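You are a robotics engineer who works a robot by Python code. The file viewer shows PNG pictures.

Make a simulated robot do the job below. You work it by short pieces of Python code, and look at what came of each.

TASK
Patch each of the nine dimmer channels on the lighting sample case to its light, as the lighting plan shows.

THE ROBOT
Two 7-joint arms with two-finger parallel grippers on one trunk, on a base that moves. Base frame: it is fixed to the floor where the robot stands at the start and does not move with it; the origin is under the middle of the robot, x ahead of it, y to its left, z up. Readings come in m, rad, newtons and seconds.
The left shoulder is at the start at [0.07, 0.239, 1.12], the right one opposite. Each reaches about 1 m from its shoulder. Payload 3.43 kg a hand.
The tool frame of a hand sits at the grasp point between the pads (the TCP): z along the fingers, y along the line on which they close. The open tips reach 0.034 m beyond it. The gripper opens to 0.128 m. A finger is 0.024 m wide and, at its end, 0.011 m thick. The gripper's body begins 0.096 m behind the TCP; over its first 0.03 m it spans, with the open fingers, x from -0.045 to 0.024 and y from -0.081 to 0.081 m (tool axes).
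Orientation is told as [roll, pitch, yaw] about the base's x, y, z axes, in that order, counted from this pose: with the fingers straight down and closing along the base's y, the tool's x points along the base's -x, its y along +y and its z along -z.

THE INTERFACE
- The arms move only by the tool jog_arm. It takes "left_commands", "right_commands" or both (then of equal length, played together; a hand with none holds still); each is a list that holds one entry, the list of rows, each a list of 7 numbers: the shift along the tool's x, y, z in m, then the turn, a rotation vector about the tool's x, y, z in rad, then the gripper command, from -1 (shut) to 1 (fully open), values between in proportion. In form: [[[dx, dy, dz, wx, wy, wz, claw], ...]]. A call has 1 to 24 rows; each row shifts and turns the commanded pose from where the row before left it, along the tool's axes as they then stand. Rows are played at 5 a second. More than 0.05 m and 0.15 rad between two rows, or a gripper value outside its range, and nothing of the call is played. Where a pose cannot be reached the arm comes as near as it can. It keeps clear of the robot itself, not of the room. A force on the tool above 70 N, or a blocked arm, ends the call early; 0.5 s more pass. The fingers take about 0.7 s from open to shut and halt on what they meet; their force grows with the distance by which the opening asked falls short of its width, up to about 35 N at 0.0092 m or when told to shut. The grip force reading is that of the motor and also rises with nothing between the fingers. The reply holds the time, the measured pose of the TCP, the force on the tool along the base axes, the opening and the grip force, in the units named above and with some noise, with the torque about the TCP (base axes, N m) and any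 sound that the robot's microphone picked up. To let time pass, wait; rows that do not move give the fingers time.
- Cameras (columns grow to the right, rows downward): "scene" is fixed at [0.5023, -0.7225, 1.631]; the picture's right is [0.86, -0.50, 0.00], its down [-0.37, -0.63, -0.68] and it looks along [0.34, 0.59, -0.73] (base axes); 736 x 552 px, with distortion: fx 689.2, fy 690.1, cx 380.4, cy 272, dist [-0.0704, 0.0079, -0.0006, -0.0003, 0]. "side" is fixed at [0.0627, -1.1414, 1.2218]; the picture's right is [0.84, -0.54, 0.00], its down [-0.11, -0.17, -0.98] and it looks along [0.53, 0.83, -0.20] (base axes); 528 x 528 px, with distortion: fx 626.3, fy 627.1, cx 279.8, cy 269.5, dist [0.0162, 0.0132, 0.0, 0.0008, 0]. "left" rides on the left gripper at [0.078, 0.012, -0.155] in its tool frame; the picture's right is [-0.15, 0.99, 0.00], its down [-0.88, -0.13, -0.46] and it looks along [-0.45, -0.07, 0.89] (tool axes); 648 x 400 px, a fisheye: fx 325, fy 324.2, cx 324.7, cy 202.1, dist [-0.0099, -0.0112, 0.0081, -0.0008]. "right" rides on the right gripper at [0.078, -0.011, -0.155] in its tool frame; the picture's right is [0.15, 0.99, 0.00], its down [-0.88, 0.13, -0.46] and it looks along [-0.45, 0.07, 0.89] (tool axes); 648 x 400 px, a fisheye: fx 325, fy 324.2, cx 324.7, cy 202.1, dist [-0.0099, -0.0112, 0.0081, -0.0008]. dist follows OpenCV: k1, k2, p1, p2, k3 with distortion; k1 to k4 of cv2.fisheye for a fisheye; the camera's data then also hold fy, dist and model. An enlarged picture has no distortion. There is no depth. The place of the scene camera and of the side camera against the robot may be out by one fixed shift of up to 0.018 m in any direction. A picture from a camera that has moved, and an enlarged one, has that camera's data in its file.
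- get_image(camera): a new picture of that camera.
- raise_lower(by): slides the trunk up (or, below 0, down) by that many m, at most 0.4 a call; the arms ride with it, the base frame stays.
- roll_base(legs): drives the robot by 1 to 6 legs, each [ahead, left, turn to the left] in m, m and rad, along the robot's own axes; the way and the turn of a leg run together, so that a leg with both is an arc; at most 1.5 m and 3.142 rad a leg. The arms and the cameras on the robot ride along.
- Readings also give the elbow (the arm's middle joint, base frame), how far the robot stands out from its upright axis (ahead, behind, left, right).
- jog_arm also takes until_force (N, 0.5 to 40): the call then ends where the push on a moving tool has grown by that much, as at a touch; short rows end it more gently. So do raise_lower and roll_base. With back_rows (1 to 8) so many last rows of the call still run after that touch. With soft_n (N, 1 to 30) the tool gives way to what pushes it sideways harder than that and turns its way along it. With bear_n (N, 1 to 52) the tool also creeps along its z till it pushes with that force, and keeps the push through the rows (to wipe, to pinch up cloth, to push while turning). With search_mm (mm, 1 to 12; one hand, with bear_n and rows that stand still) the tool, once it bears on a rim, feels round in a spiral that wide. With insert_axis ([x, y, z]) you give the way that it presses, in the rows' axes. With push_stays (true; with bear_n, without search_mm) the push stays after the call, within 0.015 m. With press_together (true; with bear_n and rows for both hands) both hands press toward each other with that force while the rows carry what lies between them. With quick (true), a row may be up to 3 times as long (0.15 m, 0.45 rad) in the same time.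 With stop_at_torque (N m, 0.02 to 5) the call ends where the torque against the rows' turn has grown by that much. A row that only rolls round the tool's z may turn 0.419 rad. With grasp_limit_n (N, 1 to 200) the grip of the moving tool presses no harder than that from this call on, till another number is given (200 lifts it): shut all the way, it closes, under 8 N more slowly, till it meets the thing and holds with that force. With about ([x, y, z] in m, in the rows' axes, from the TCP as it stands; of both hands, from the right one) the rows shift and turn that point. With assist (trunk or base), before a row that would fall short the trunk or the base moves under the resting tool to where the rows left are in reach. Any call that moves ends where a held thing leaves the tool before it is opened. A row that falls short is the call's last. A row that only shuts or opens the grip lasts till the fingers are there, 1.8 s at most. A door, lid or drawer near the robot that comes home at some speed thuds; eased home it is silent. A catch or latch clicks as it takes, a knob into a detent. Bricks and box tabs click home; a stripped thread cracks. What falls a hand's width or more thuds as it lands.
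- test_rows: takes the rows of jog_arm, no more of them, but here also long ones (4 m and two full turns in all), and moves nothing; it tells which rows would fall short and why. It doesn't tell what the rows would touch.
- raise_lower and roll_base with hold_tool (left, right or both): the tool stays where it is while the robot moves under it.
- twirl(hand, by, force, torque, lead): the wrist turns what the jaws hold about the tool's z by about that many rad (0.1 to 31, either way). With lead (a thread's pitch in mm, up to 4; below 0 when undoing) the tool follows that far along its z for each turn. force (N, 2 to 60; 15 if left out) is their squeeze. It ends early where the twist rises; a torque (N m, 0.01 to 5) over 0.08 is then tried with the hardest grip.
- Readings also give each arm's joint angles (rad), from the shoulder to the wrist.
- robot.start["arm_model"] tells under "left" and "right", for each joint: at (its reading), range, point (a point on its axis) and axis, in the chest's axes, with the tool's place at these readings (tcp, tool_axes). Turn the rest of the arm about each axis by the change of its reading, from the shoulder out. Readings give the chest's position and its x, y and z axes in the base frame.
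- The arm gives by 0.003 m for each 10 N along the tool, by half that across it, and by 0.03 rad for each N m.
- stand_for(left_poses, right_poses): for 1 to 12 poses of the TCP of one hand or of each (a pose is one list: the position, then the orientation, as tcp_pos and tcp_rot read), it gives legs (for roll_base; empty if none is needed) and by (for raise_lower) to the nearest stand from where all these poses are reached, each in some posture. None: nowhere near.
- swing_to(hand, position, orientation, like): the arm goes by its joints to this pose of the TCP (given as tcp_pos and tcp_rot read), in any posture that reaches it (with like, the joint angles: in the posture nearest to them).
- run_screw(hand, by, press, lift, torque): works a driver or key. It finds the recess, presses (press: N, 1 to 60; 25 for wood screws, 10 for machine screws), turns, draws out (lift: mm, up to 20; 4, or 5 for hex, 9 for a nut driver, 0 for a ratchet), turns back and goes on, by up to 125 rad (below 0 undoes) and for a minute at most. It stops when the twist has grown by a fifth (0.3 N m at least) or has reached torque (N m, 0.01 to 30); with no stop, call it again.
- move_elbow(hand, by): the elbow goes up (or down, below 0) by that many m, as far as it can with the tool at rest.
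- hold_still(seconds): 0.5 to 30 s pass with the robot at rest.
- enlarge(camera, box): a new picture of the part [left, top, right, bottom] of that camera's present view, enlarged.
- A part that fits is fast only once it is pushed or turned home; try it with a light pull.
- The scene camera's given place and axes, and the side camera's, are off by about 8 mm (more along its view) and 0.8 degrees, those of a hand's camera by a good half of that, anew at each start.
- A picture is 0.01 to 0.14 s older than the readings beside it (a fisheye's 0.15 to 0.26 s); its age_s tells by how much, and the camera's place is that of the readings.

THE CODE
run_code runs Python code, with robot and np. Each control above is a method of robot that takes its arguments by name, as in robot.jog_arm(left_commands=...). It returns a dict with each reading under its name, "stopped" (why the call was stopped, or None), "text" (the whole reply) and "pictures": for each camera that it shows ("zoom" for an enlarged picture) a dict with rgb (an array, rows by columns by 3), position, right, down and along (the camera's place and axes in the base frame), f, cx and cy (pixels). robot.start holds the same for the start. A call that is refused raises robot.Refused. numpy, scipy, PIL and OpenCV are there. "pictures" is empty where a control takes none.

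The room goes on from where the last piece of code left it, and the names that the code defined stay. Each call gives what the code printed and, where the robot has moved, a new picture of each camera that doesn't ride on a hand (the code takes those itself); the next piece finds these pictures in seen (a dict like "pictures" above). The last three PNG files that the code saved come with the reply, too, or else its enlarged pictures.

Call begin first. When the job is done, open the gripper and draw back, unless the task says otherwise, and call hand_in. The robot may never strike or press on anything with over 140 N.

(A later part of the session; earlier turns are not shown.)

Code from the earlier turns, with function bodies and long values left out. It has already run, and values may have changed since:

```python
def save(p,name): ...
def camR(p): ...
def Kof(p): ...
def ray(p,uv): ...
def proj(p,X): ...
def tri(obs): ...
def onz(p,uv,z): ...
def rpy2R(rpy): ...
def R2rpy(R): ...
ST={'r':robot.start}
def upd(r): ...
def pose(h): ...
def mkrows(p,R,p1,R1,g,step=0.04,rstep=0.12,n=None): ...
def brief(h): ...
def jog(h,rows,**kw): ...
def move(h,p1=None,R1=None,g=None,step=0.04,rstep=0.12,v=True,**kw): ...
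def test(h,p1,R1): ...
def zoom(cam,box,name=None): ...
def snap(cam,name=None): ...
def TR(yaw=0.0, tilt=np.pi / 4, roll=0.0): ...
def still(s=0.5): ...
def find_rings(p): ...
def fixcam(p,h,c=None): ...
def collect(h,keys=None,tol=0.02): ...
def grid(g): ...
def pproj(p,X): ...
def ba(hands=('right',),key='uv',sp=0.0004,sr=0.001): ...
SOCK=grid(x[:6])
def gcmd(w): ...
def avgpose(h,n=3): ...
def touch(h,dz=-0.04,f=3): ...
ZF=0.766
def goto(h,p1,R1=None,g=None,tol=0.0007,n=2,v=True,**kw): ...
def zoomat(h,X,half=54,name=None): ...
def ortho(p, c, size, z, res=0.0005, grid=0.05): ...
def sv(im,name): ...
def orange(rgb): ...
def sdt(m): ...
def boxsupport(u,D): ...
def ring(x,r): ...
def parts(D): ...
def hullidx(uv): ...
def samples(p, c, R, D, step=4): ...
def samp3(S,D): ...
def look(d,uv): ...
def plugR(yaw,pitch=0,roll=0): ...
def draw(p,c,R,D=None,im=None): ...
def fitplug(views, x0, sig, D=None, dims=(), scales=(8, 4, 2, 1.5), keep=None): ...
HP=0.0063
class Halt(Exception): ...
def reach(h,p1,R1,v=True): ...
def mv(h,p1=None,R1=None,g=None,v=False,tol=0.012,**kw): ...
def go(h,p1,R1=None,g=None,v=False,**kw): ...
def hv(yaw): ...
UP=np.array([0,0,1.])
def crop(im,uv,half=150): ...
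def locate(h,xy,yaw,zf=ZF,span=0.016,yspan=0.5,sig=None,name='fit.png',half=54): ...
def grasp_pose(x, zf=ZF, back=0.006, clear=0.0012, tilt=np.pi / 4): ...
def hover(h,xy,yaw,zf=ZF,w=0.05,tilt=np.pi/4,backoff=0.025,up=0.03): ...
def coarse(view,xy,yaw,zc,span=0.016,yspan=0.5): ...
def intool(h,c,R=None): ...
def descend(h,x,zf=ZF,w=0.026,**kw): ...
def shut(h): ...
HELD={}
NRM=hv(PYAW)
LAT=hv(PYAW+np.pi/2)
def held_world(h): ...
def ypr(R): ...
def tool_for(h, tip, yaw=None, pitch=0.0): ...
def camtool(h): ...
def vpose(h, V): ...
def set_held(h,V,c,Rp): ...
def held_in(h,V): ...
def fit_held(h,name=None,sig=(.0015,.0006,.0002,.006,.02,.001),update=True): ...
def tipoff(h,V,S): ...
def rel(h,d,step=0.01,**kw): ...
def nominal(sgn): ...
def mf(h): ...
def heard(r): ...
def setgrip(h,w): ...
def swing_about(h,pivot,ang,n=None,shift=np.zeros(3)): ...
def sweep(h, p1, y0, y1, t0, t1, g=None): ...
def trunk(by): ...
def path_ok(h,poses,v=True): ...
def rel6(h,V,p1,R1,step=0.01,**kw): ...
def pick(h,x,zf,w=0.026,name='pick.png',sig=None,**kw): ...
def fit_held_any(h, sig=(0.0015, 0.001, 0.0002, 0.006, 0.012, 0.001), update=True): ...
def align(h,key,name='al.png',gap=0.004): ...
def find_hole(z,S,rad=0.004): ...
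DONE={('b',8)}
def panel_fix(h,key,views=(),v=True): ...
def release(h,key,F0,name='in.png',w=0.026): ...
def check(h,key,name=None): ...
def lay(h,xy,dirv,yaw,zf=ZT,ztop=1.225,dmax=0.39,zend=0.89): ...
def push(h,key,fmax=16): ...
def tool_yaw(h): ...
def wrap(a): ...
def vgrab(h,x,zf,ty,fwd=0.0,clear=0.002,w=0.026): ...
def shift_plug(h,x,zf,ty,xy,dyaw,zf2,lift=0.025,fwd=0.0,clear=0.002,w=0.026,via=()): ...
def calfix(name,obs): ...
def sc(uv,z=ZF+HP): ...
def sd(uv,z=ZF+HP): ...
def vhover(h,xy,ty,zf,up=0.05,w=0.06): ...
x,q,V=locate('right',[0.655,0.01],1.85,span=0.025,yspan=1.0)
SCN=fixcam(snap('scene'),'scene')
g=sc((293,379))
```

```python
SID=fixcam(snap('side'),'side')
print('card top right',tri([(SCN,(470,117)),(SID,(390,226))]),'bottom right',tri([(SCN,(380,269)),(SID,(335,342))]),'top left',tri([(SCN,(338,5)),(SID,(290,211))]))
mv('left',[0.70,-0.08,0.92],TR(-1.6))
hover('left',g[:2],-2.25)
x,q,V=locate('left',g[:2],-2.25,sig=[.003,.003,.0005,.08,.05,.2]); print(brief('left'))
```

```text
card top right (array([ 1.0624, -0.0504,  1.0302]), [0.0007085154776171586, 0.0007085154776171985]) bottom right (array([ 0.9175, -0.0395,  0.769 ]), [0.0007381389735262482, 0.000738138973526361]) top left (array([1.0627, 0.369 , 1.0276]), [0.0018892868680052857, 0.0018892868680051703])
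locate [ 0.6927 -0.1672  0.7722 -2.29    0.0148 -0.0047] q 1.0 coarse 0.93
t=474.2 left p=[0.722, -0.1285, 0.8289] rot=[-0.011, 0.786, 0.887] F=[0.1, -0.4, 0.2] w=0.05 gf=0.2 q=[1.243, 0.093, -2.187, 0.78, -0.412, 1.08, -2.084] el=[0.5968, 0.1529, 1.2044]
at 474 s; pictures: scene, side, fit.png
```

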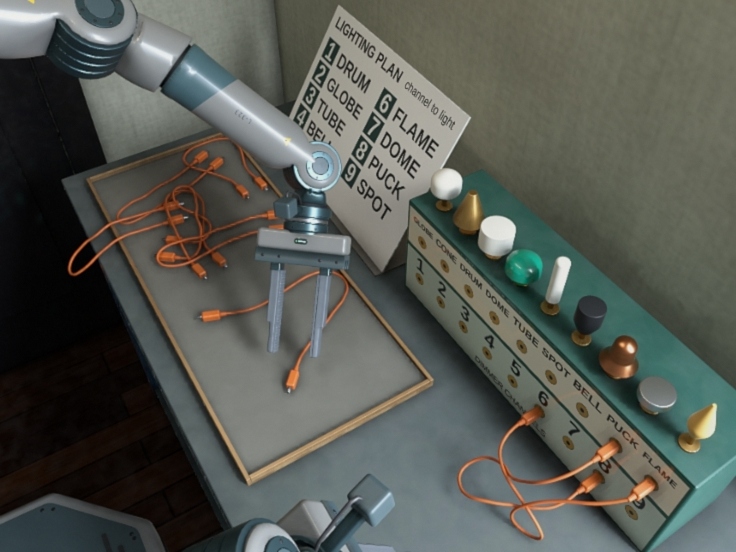

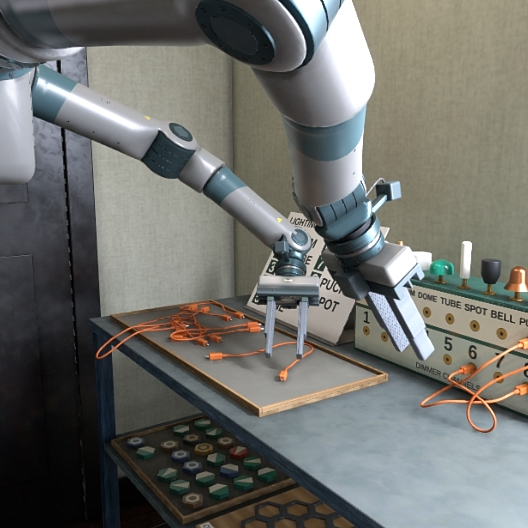

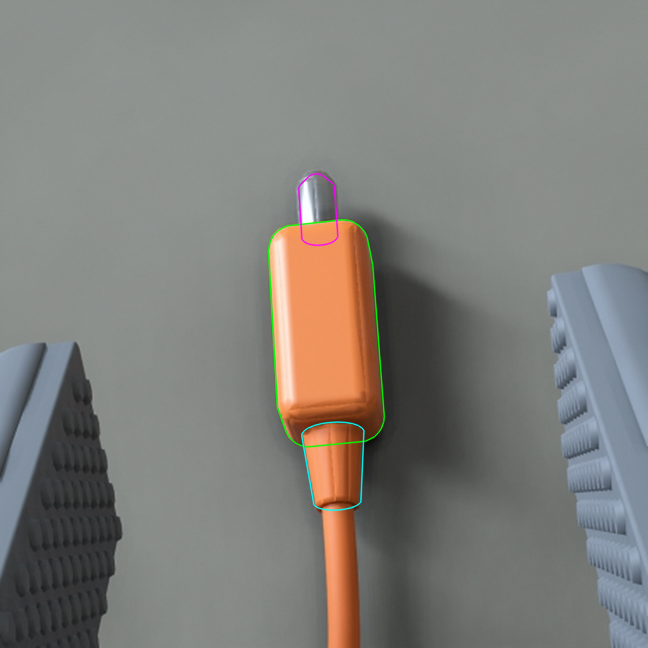

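```python
mv('right',[0.62,-0.72,1.08],TR(-0.2,0.6))
pick('left',x,ZF)
rel('left',0.06*UP,step=0.02)
mv('left',[0.66,-0.30,0.88],TR(-1.6),step=0.02)
mv('left',[0.64,-0.40,0.88],TR(-1.2),step=0.02)
mv('left',[0.64,-0.47,0.88],TR(-1.1),step=0.02); still(); print(brief('left'))
```

```text
locate [ 0.6922 -0.1682  0.7723 -2.294   0.0002 -0.0129] q 1.0 coarse 0.95
locate [ 0.6921 -0.1676  0.7723 -2.2898  0.     -0.0009] q 1.0 coarse 0.98
in tool [-0.0045  0.0006  0.0342] F [-0.4, 0.3, -1.2]
shut w 0.0117 gf 35.0 F [-0.4, 0.1, 0.6]
held shift [ 0.5  0.3 -0.1] mm [-0.004  0.004 -0.   ] q 0.96
t=488.6 left p=[0.641, -0.471, 0.878] rot=[0.0, 0.784, 2.04] F=[0.0, -0.4, -0.6] w=0.0117 gf=35.6 q=[1.342, -0.394, -2.276, 1.239, 0.463, -0.483, -1.641] el=[0.5681, -0.0476, 1.2507]
at 489 s; pictures: scene, side, pick.png
```

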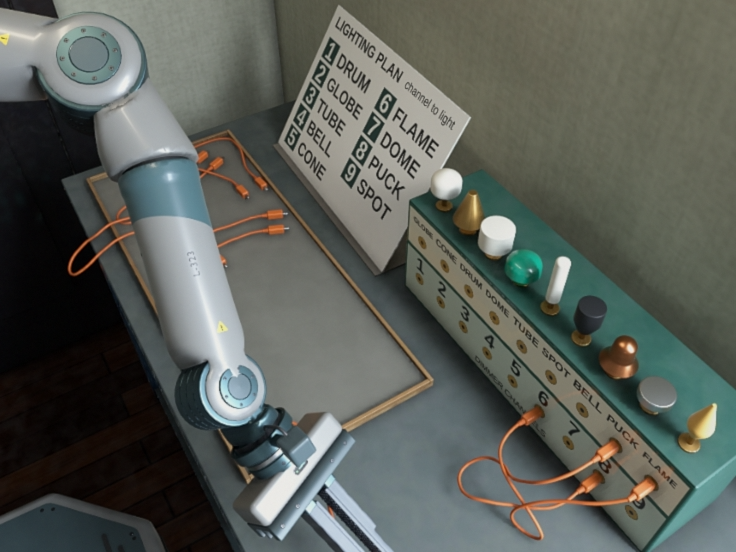

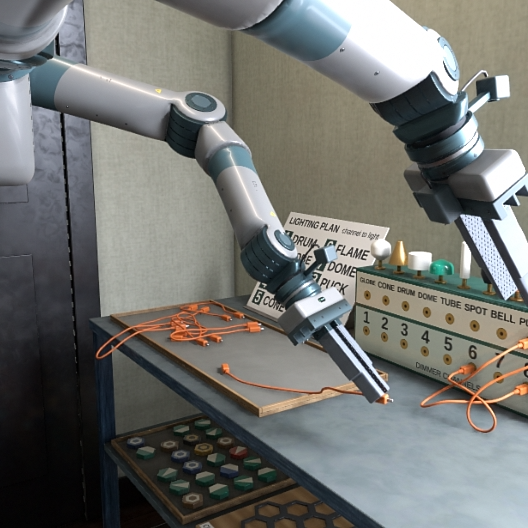

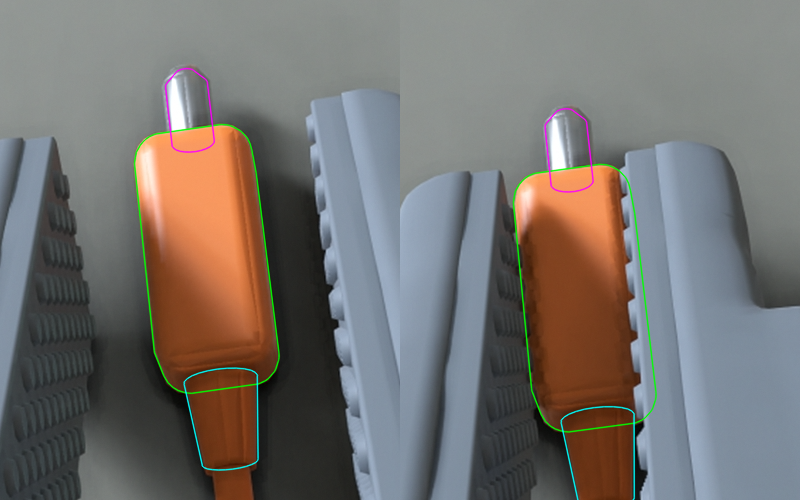

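```python
def base(dx,dy):
    r=upd(robot.roll_base(legs=[[dx,dy,0]])); print('base',r['stopped'],r['robot x, y, heading'])
mv('right',[0.62,-0.66,1.12],TR(-0.2,0.6))
base(0.0,-0.10); still()
print(sd((225,368)))
zoom('side',[200,300,400,500],'a.png')
key=('t',4)
mv('left',[0.74,-0.40,0.93],TR(-0.5),step=0.025)
p,R=tool_for('left',SOCK[key]-0.06*NRM+0.01*UP); mv('left',p,R,step=0.02,rstep=0.1)
o=align('left',key); print(brief('left'))
snap('left','l.png')
```

```text
base None [0.1309, -0.2006, 0.004]
[ 0.6167 -0.0703  0.7723]
held shift [ 0.  -0.1 -0. ] mm [ 0.005  0.    -0.   ] q 0.96
panel b2 b3 b5 t2 t3 t4 t5 t6 shift mm [-0.3 -0.3  0.2] rms 0.22
tip [-15.5  -1.3  -1.2]
held shift [-0.1 -0.1 -0. ] mm [ 0.006 -0.    -0.   ] q 0.99
panel b2 b3 b5 t2 t3 t4 t5 t6 shift mm [ 0.5 -0.9 -0.4] rms 0.37
tip [-3.7  0.4  0.3]
t=500.9 left p=[0.8973, -0.2936, 0.9227] rot=[-0.001, 0.784, -3.109] F=[0.4, 0.2, 0.1] w=0.0117 gf=34.6 q=[1.265, -0.044, -1.866, 1.143, 0.532, -1.121, -1.477] el=[0.6011, -0.013, 1.22]
at 501 s; pictures: scene, side, a.png, al.png, l.png
```

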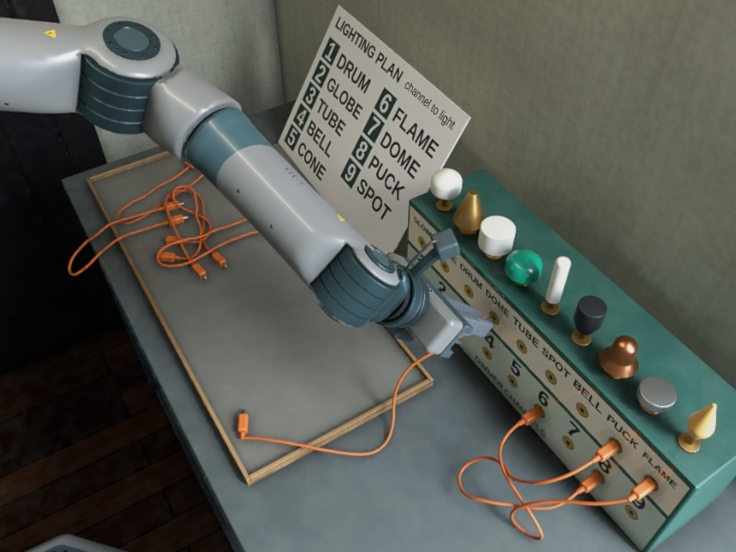

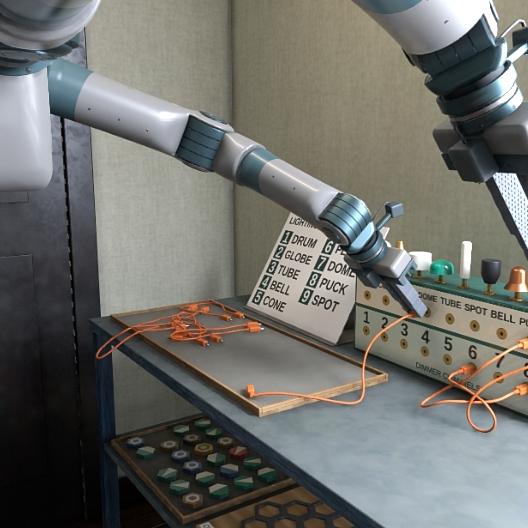

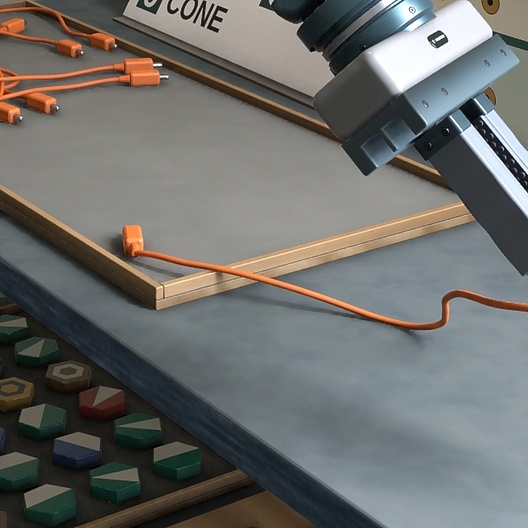

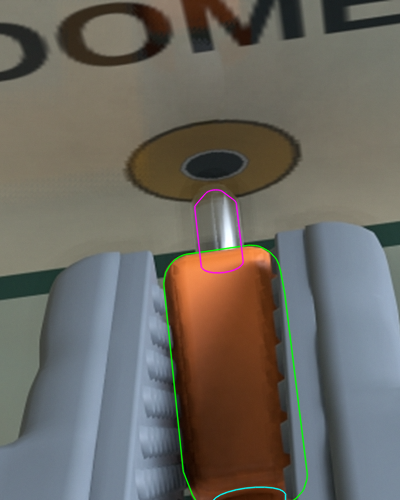

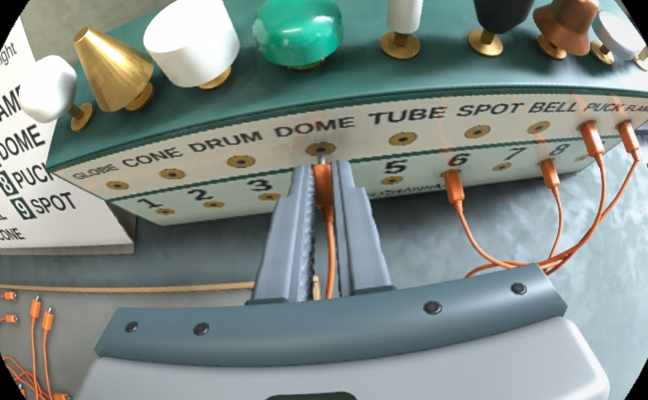

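```python
ok,F0=push('left',key)
if not ok: raise Halt('no snap')
release('left',key,F0)
mv('left',[0.78,-0.24,1.02],TR(-0.1),step=0.03)
mv('left',[0.66,0.10,1.02],TR(-0.3,0.6))
SCN=fixcam(snap('scene'),'scene'); g=sc((243,423)); print(g,sc((244,411)))
mv('right',[0.64,-0.42,0.98],TR(0.5))
mv('right',[0.60,-0.27,0.90],TR(1.0))
hover('right',g[:2],1.05)
x,q,V=locate('right',g[:2],1.05); print(brief('right'))
```

```text
2:(-0,-0,0) 4:(0,-0,-0) 6:(2,-0,-0) 8:(5,-0,-2) 10:(4,-0,-3) 12:(7,1,-2) 14:(10,1,-0) 15:(8,1,-1)['heard: snap'] 17:(8,1,-0) 18:(9,1,-0) 20:(14,3,-1)
eased [ 1.3  2.1 -5.8]
released [] [0.0, -0.8, 0.4]
('t', 4) gap mm -0.2 lat -0.2 [ 0.04 -0.   -0.  ] q 0.85
[ 0.6007 -0.1988  0.7723] [ 0.6096 -0.1817  0.7723]
locate [ 0.602  -0.2003  0.7723  1.1564  0.0001 -0.0026] q 0.96 coarse 0.98
t=532.3 right p=[0.5773, -0.2377, 0.8287] rot=[-0.009, 0.785, -2.1] F=[0.8, -0.5, 0.5] w=0.0496 gf=0.2 q=[0.963, 0.679, -1.951, 2.018, 0.023, -0.6, -2.087] el=[0.4832, -0.6871, 1.145]
at 532 s; pictures: scene, side, in.png, fit.png
```

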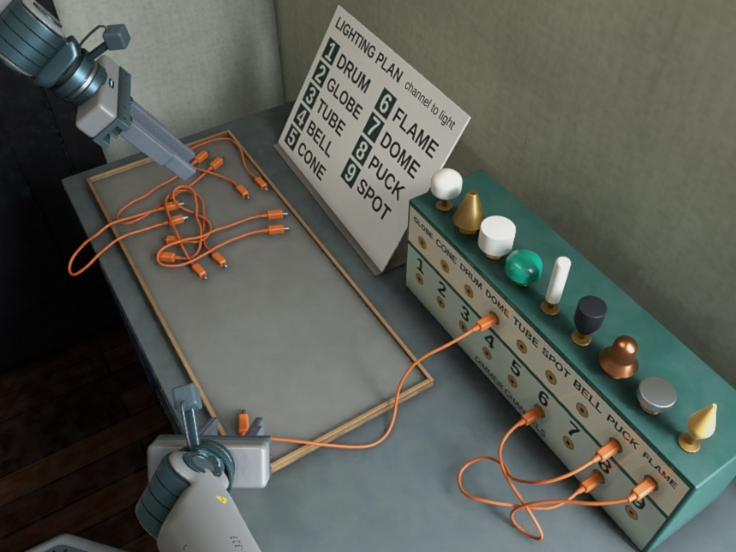

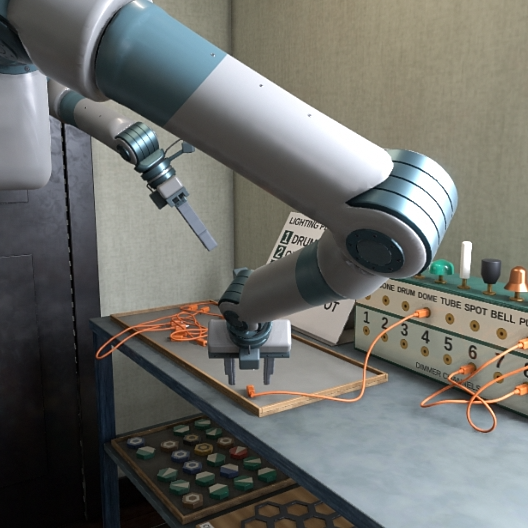

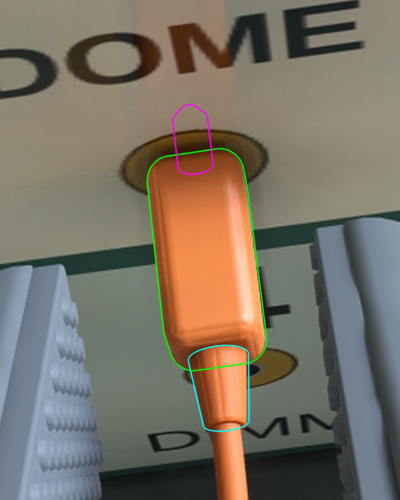

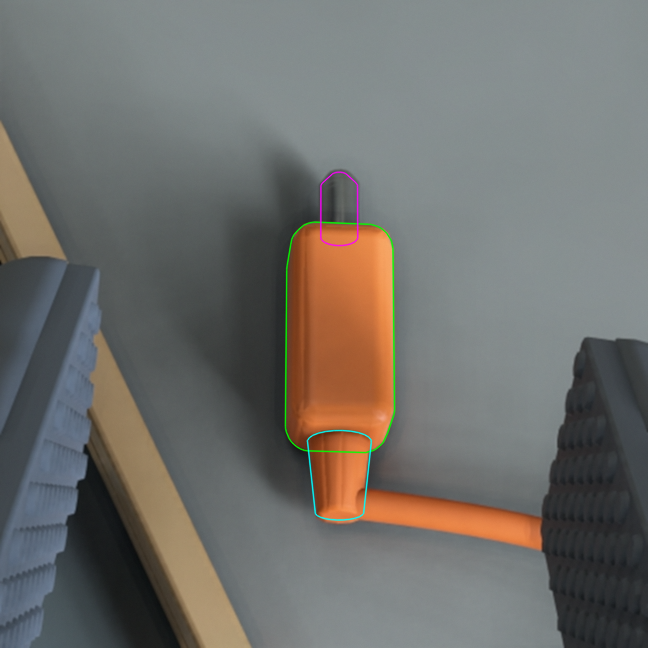

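```python
for uv in[(2,125),(65,260),(160,450),(250,646)]:
    P=onz(V,uv,ZF+0.0125); d=P-x[:3]; print(P,'along',round(d@hv(x[3]),4),'left',round(d@hv(x[3]+np.pi/2),4))
```

```text
[ 0.5724 -0.1605  0.7785] along 0.0244 left 0.0431
[ 0.5729 -0.1807  0.7785] along 0.0062 left 0.0345
[ 0.5744 -0.208   0.7785] along -0.0182 left 0.0222
[ 0.5749 -0.2344  0.7785] along -0.0421 left 0.011
at 532 s; pictures: none, as the robot has not moved
```

```python
def pick(h,x,zf,w=0.026,name='pick.png',sig=None,dyaw=0.0,**kw):
    def gp(x):
        y=np.array(x); y[3]+=dyaw; return grasp_pose(y,zf,**kw)
    p,R=gp(x)
    mv(h,p+0.016*UP-0.003*hv(x[3]),R,g=gcmd(w),step=0.02); still()
    x1,q,V=locate(h,x[:2],x[3],zf,span=0.004,yspan=0.08,name=None,sig=sig)
    if q<0.5: sv(V['im'],name); raise Halt('poor fit')
    p,R=gp(x1)
    r=rel6(h,V,p,R,step=0.003,until_force=4); still()
    x2,q,V=locate(h,x1[:2],x1[3],zf,span=0.004,yspan=0.08,name=None,sig=sig)
    set_held(h,V,x2[:3],plugR(*x2[3:])); c,Rp=HELD[h]; print('in tool',c,'F',ST['r'][h+'_contact_force'])
    if (c[2]-c[0])*0.7071>0.031: sv(V['im'],name); raise Halt('too high')
    a=Rp[:,0].copy(); a[1]=0; a/=np.linalg.norm(a); yv=np.array([0,-1.,0]); c=c.copy(); c[1]=0.0006
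    HELD[h]=(c,np.c_[a,yv,np.cross(a,yv)])
    shut(h); V2,q=fit_held_any(h)
    sv(np.hstack([V['im'][100:600,124:524],V2['im'][120:620,124:524]]),name)
    wd=ST['r'][h+'_gripper_width']
    if not 0.0105<wd<0.0132: raise Halt('odd width')
pick('right',x,ZF,w=0.021,dyaw=0.14)
rel('right',0.06*UP,step=0.02)
mv('right',[0.70,-0.36,0.93],TR(0.5),rstep=0.1,step=0.025)
key=('b',7)
mv('right',[0.85,-0.465,0.95],TR(0.03),rstep=0.1,step=0.025); still()
snap('right','r.png')
```

```text
locate [ 0.6019 -0.1994  0.7723  1.1571  0.0004  0.0025] q 0.96 coarse 0.98
locate [ 0.6013 -0.1994  0.7723  1.1594  0.0005  0.0086] q 0.96 coarse 0.98
in tool [-0.0033  0.0006  0.0343] F [0.4, 0.7, -1.0]
shut w 0.0119 gf 35.3 F [0.0, 0.4, -0.3]
held shift [ 2.5 -0.1 -0. ] mm [ 0.009  0.006 -0.   ] q 0.9
at 544 s; pictures: scene, side, pick.png, r.png
```

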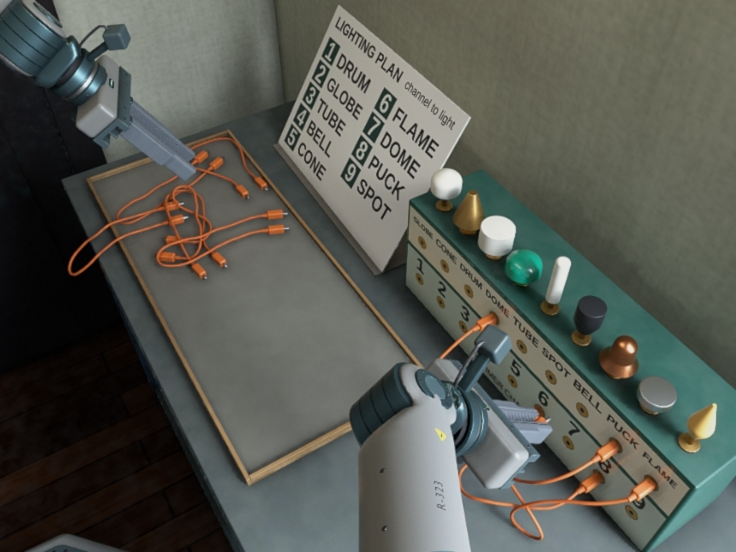

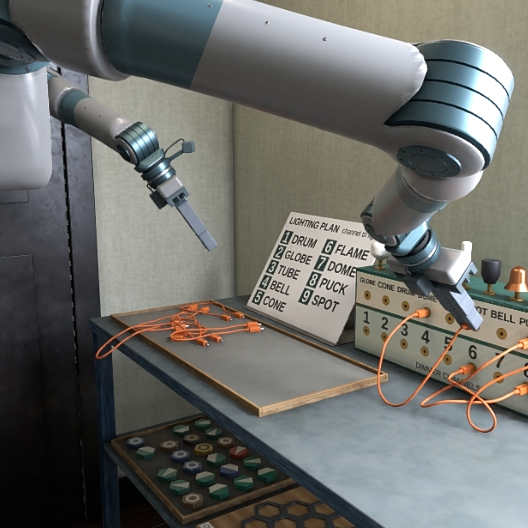

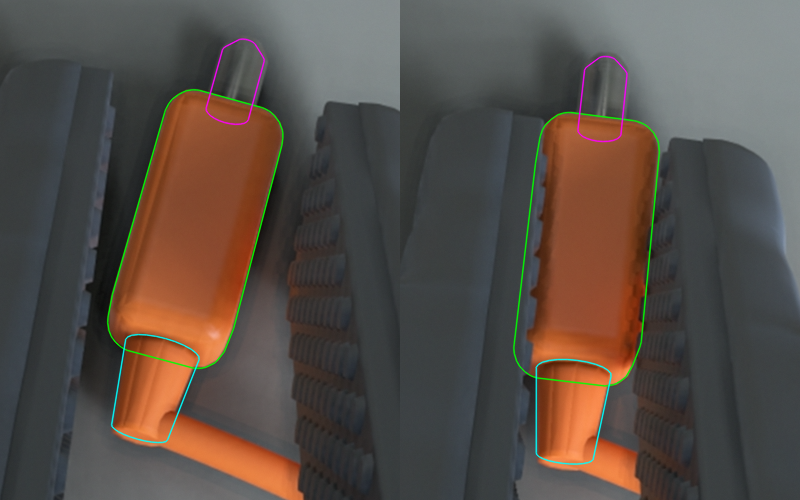

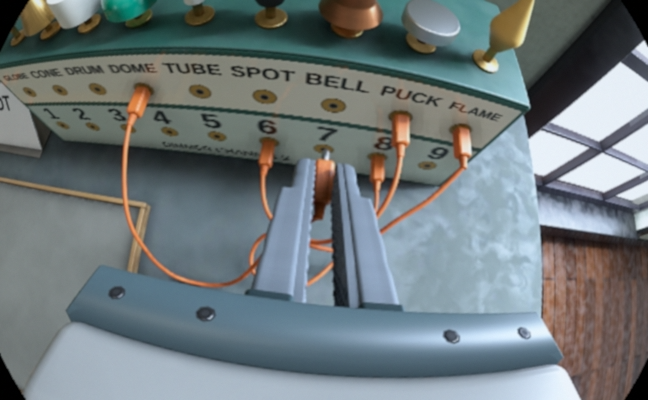

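```python
def approach_b(h,key):
    p,R=tool_for(h,SOCK[key]-0.025*NRM+0.075*UP); mv(h,p,R,step=0.02)
    p,R=tool_for(h,SOCK[key]-0.016*NRM+0.003*UP); mv(h,p,R,step=0.008,until_force=5); still(); print('F',mf(h))
approach_b('right',key)
o=align('right',key); print(brief('right'))
snap('right','r.png')
```

```text
F [ 0.12  0.03 -0.02]
held shift [ 0.   0.  -0.1] mm [-0.009  0.001  0.   ] q 0.76
panel b5 b7 b9 t6 t7 shift mm [-1.2 -1.3 -0.2] rms 0.57
tip [-14.8   0.5  -0.6]
held shift [-0.   0.1 -0.1] mm [-0.008  0.     0.   ] q 0.76
panel b5 b7 b9 t6 t7 shift mm [ 0.2  0.  -0.7] rms 0.53
tip [-4.7  0.2  0.1]
t=552.2 right p=[0.8988, -0.467, 0.8421] rot=[0.007, 0.797, -3.094] F=[-0.3, 0.4, -0.5] w=0.0119 gf=35.2 q=[1.077, 0.644, -1.735, 1.379, 0.274, -0.698, -1.677] el=[0.5136, -0.6711, 1.1841]
at 552 s; pictures: scene, side, al.png, r.png
```

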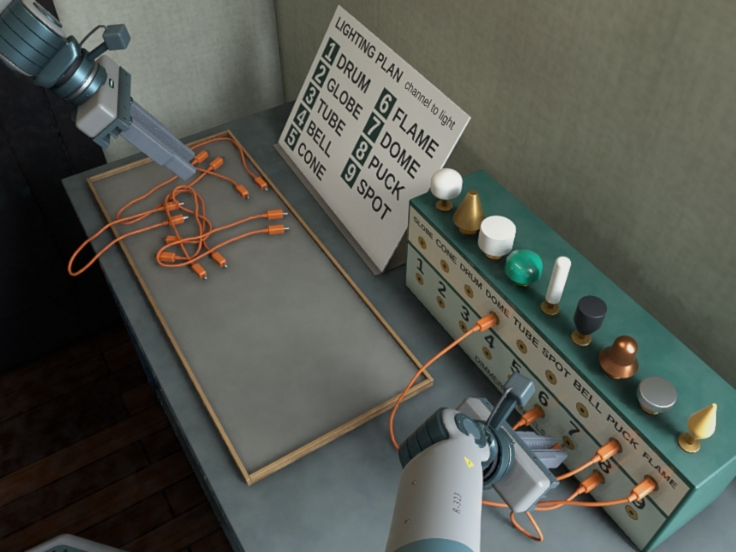

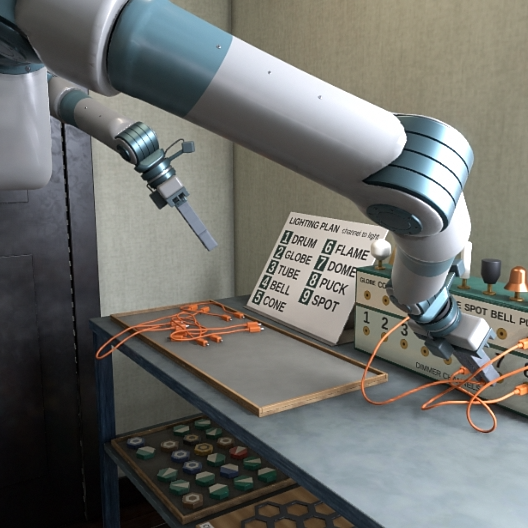

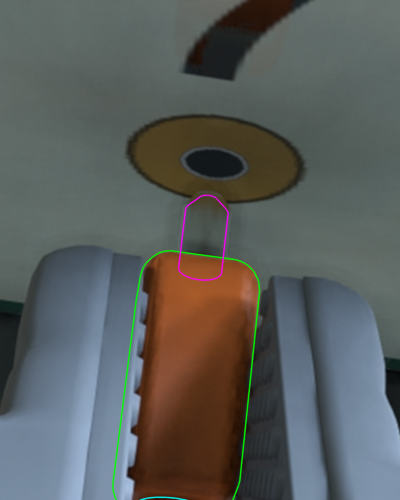

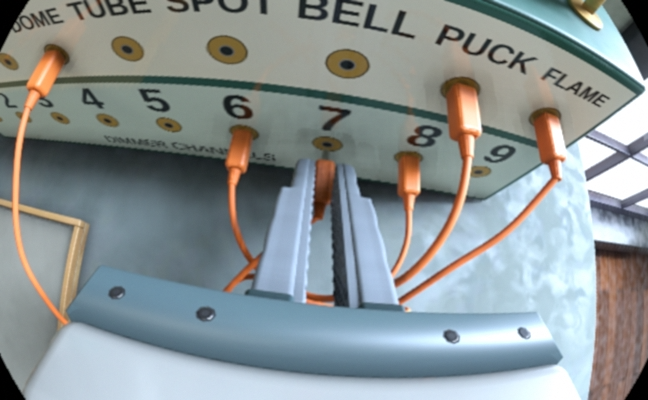

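```python
ok,F0=push('right',key)
if not ok: raise Halt('no snap')
release('right',key,F0)
rel('right',-0.03*NRM+0.09*UP,step=0.015); print(ST['r']['right_contact_force'])
mv('right',[0.66,-0.62,1.05],TR(-0.1,0.6))
mv('left',[0.74,0.15,0.93],TR(-0.3))
hover('left',[0.805,0.133],-0.33)
x,q,V=locate('left',[0.805,0.133],-0.33); print(brief('left'))
snap('left','l.png')
```

```text
2:(-1,-0,-0) 4:(-0,-0,-0) 6:(1,1,-0) 8:(2,0,-1) 10:(4,0,-1) 12:(8,-0,1) 13:(9,0,1) 14:(7,0,0) 16:(8,-0,-0)['heard: snap'] 18:(9,-0,-0) 19:(12,-0,-0) 20:(15,0,3)
eased [ 3.5  1.  -0.8]
released [] [0.9, -0.7, 0.1]
('b', 7) gap mm -0.2 lat -0.2 [ 0.04  0.   -0.03] q 0.95
[0.0, 0.8, 0.1]
locate [ 0.8048  0.1345  0.7723 -0.3838 -0.0006 -0.0279] q 1.0 coarse 0.99
t=581.2 left p=[0.7612, 0.148, 0.8289] rot=[-0.007, 0.787, 2.809] F=[-0.2, -0.1, 0.7] w=0.0498 gf=0.0 q=[1.037, 0.99, -1.866, 1.674, -0.031, -0.436, -1.62] el=[0.4202, 0.3811, 1.2208]
at 581 s; pictures: scene, side, in.png, fit.png, l.png
```

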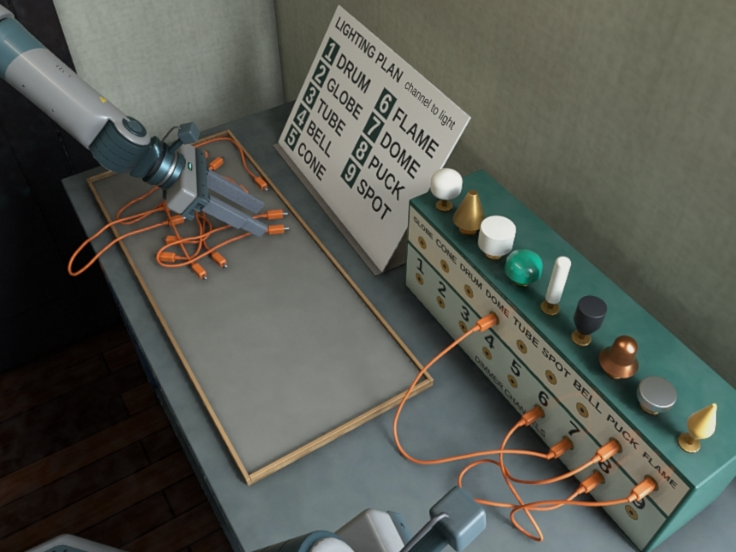

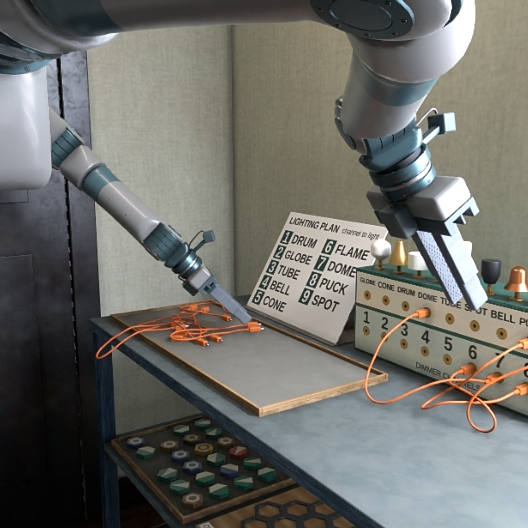

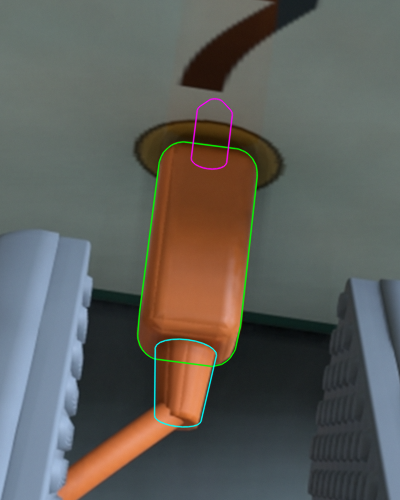

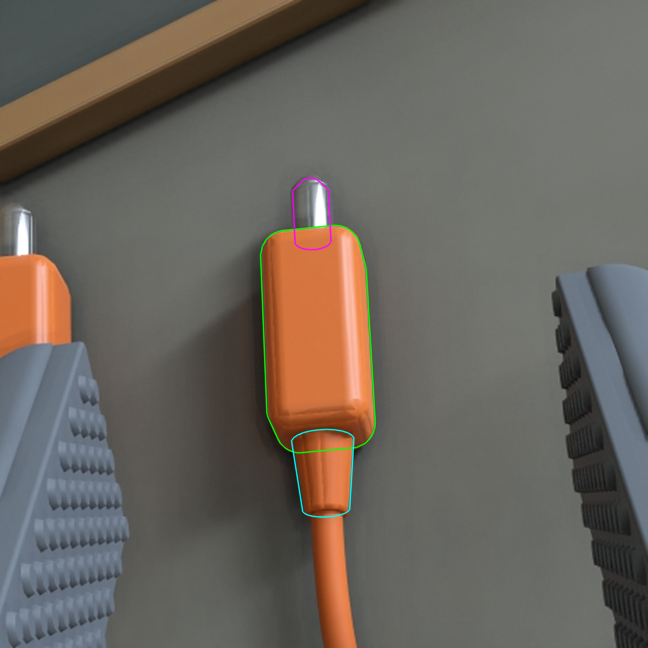

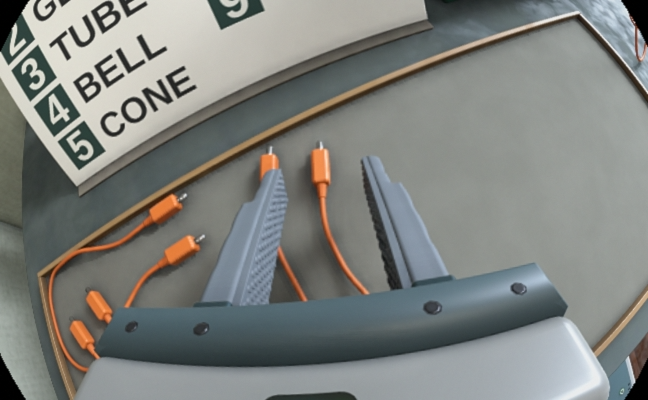

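```python
pick('left',x,ZF)
rel('left',0.06*UP,step=0.02)
mv('left',[0.76,0.10,1.08],TR(-0.6),step=0.02)
zoom('side',[130,190,370,430],'a.png')
mv('left',[0.72,-0.10,1.04],TR(-0.9),step=0.02)
mv('left',[0.68,-0.32,0.93],TR(-1.1),step=0.02)
mv('left',[0.65,-0.50,0.90],TR(-1.1),step=0.02); still(); print(brief('left'))
zoom('side',[180,280,400,500],'b.png')
```

```text
locate [ 0.8052  0.1337  0.7723 -0.3819 -0.0002 -0.0288] q 1.0 coarse 1.0
locate [ 0.8055  0.1342  0.7723 -0.3831 -0.0004 -0.014 ] q 1.0 coarse 1.0
in tool [-0.0047 -0.0001  0.036 ] F [-0.1, 0.0, -0.4]
shut w 0.0116 gf 34.7 F [0.2, -0.3, 0.4]
held shift [ 0.1  0.3 -0. ] mm [ 0.001  0.001 -0.   ] q 0.97
t=600.5 left p=[0.6477, -0.5003, 0.8997] rot=[-0.002, 0.785, 2.04] F=[0.0, 0.0, 0.3] w=0.0116 gf=35.5 q=[1.183, -0.099, -1.937, 1.491, 0.475, -0.688, -2.082] el=[0.585, -0.0334, 1.1938]
at 601 s; pictures: scene, side, pick.png, a.png, b.png
```

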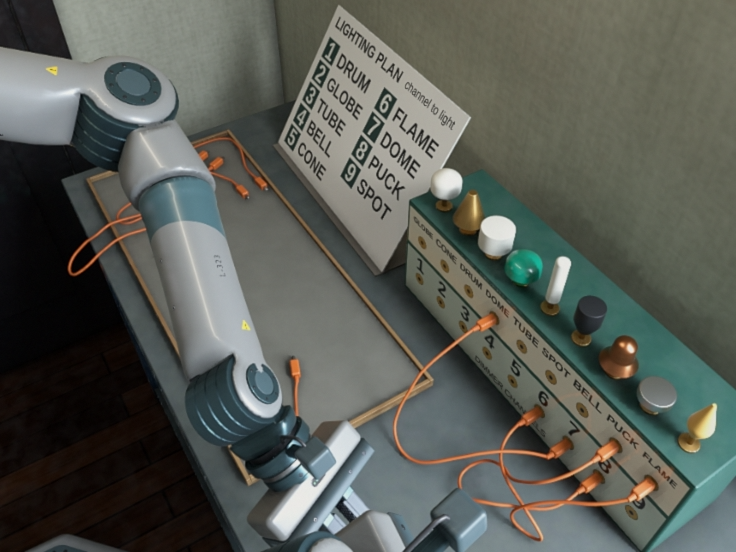

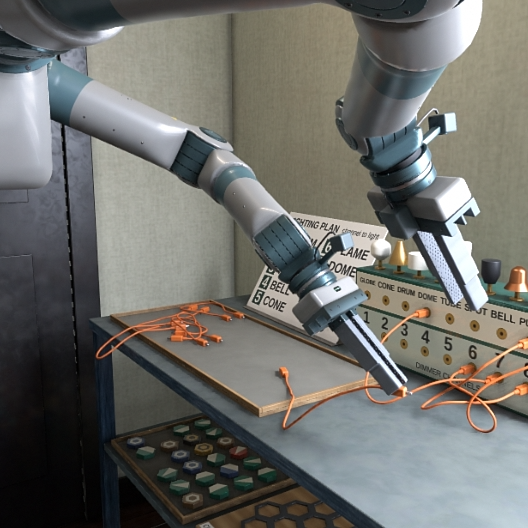

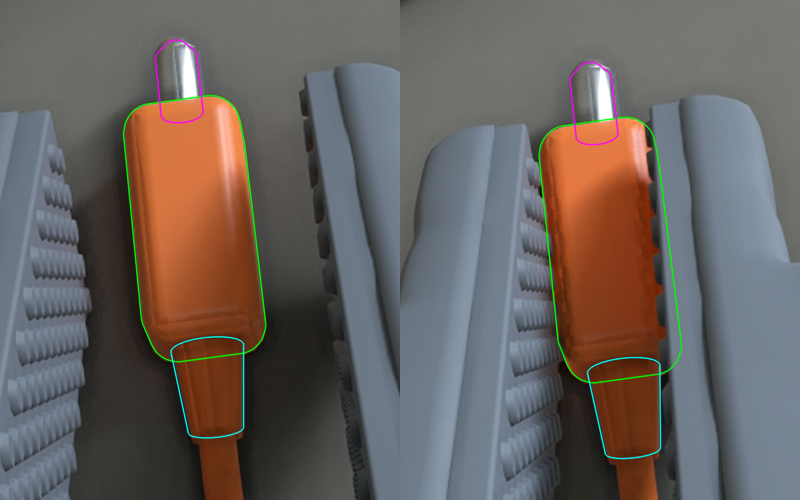

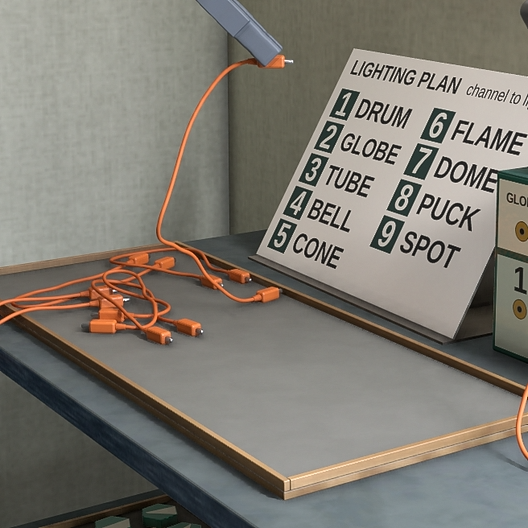

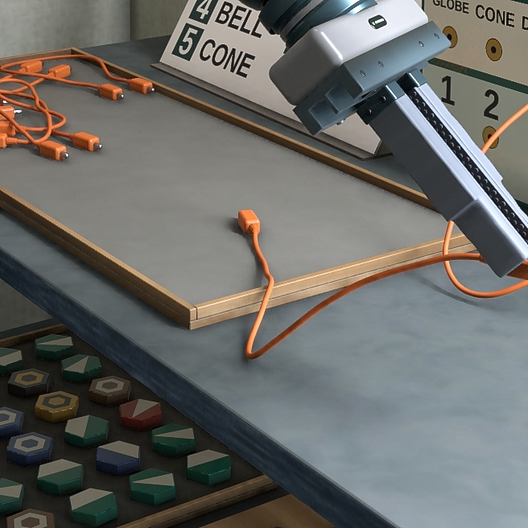

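```python
key=('b',4)
mv('left',[0.68,-0.36,0.95],TR(-0.6),step=0.025)
mv('left',[0.80,-0.25,0.95],TR(0.0),step=0.025)
def approach_side(h,key,side):
    p,R=tool_for(h,SOCK[key]-0.035*NRM+0.08*UP+side*LAT); mv(h,p,R,step=0.02)
    p,R=tool_for(h,SOCK[key]-0.03*NRM+0.005*UP+side*LAT); mv(h,p,R,step=0.008,until_force=5)
    p,R=tool_for(h,SOCK[key]-0.02*NRM+0.002*UP); mv(h,p,R,step=0.008,until_force=5); still(); print('F',mf(h))
approach_side('left',key,0.045)
o=align('left',key); print(brief('left'))
snap('left','l.png')
```

```text
F [-0.45  0.54  0.32]
held shift [-0.   0.  -0.1] mm [ 0.     0.001 -0.   ] q 0.86
panel b2 b3 b5 t3 t5 shift mm [-0.3  0.   0.2] rms 0.28
tip [-14.8  -0.9  -0.3]
held shift [ 0.  -0.  -0.1] mm [ 0.     0.001 -0.   ] q 0.79
panel b2 b3 b5 t3 t5 shift mm [-0.7 -1.  -0.1] rms 0.32
tip [-4.9  0.6  0.6]
held shift [-0.  -0.  -0.1] mm [ 0.     0.001 -0.   ] q 0.76
panel b2 b3 b5 t3 t5 shift mm [ 1.1 -0.8 -0.8] rms 0.43
tip [-4.3 -0.1 -0.3]
t=616.3 left p=[0.8952, -0.2956, 0.8441] rot=[0.002, 0.786, -3.102] F=[-0.6, 0.3, 0.1] w=0.0116 gf=34.5 q=[1.03, -0.093, -1.667, 0.918, 0.291, -1.03, -1.602] el=[0.5629, -0.0364, 1.1394]
at 616 s; pictures: scene, side, al.png, l.png
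```

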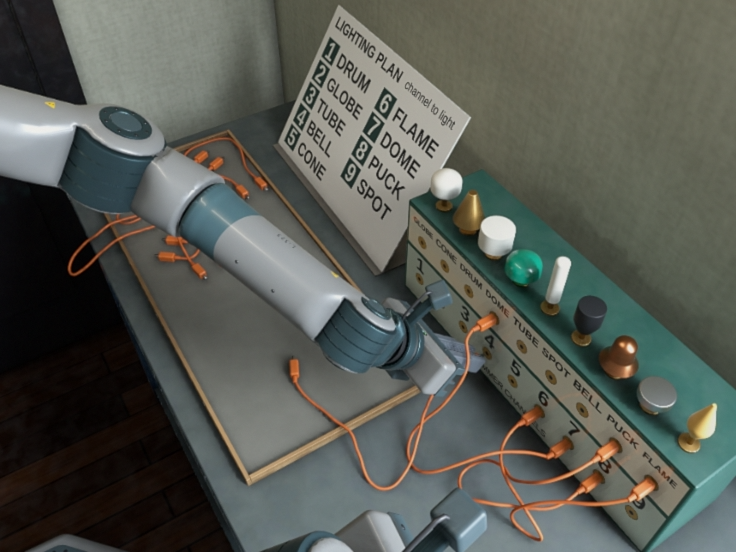

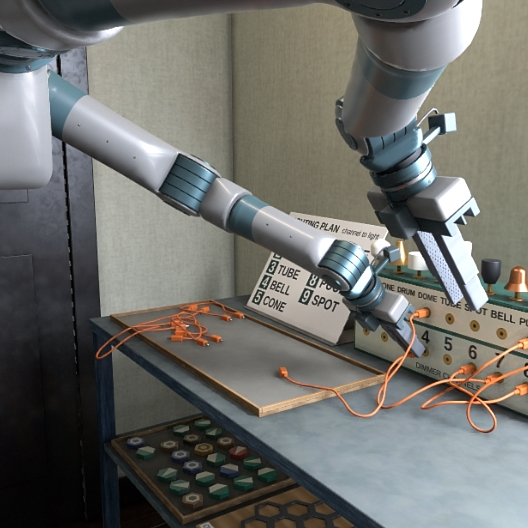

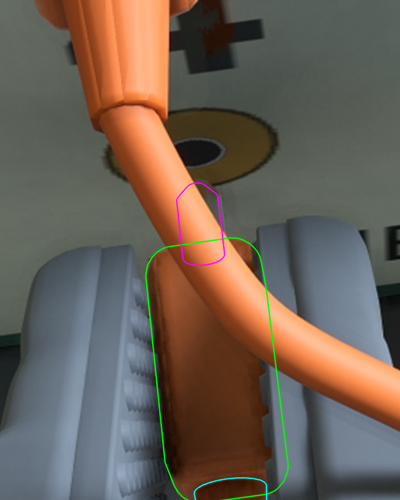

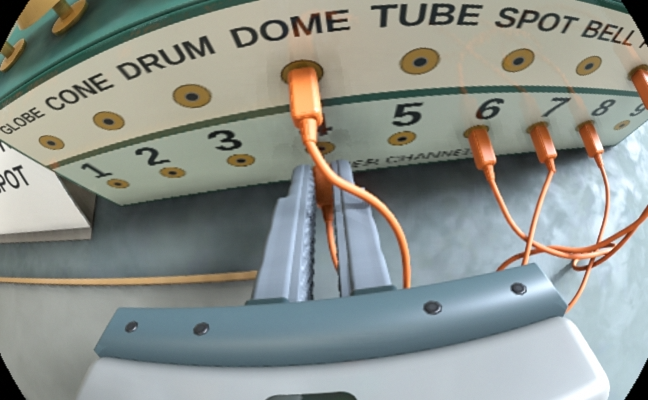

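```python
def release2(h,key,F0,side,w=0.024,name='in.png'):
    for i in range(8):
        F=mf(h)-F0; fn=-F@NRM
        if fn<1.0: break
        rel(h,-min(0.003,max(0.001,fn*0.0003))*NRM); still()
    print('eased',(mf(h)-F0).round(1))
    r=setgrip(h,w); hd=heard(r); r=rel(h,-0.02*NRM+0.024*UP,step=0.006); hd+=heard(r)
    r=rel(h,-0.015*NRM+side*LAT+0.005*UP,step=0.008); hd+=heard(r); still()
    DONE.add(key); print('released',hd,ST['r'][h+'_contact_force'])
    return check(h,key,name)
ok,F0=push('left',key)
if not ok: raise Halt('no snap')
release2('left',key,F0,0.045)
snap('left','l.png')
rel('left',-0.03*NRM+0.09*UP,step=0.015); print(ST['r']['left_contact_force'])
mv('left',[0.66,0.12,1.02],TR(-0.3,0.6))
g=sc((295,368))
mv('right',[0.66,-0.42,0.98],TR(0.5))
mv('right',[0.68,-0.24,0.92],TR(1.1))
hover('right',g[:2],1.25)
x,q,V=locate('right',g[:2],1.25); print(brief('right'))
```

```text
2:(-0,-0,-0) 4:(0,-0,-1) 6:(1,-0,-2) 8:(4,1,-2) 10:(5,1,-2) 12:(8,1,1) 13:(10,1,1) 14:(11,2,1) 16:(8,1,-2)['heard: snap'] 18:(9,0,-1) 19:(13,2,-0) 20:(16,3,0)
eased [ 0.5 -0.4 -2.4]
released [] [-0.4, 0.1, -1.0]
('b', 4) gap mm -0.3 lat -0.2 [ 0.04  0.   -0.02] q 0.98
[-0.5, -0.5, 0.3]
locate [ 0.7036 -0.1507  0.7723  1.1718 -0.0003 -0.0002] q 1.0 coarse 0.99
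t=648.7 right p=[0.6902, -0.1936, 0.8272] rot=[-0.004, 0.785, -1.899] F=[0.6, 0.3, -0.9] w=0.0498 gf=0.0 q=[1.239, 0.452, -2.155, 1.634, 0.321, -0.178, -2.206] el=[0.5702, -0.5984, 1.2187]
at 649 s; pictures: scene, side, in.png, l.png, fit.png
```

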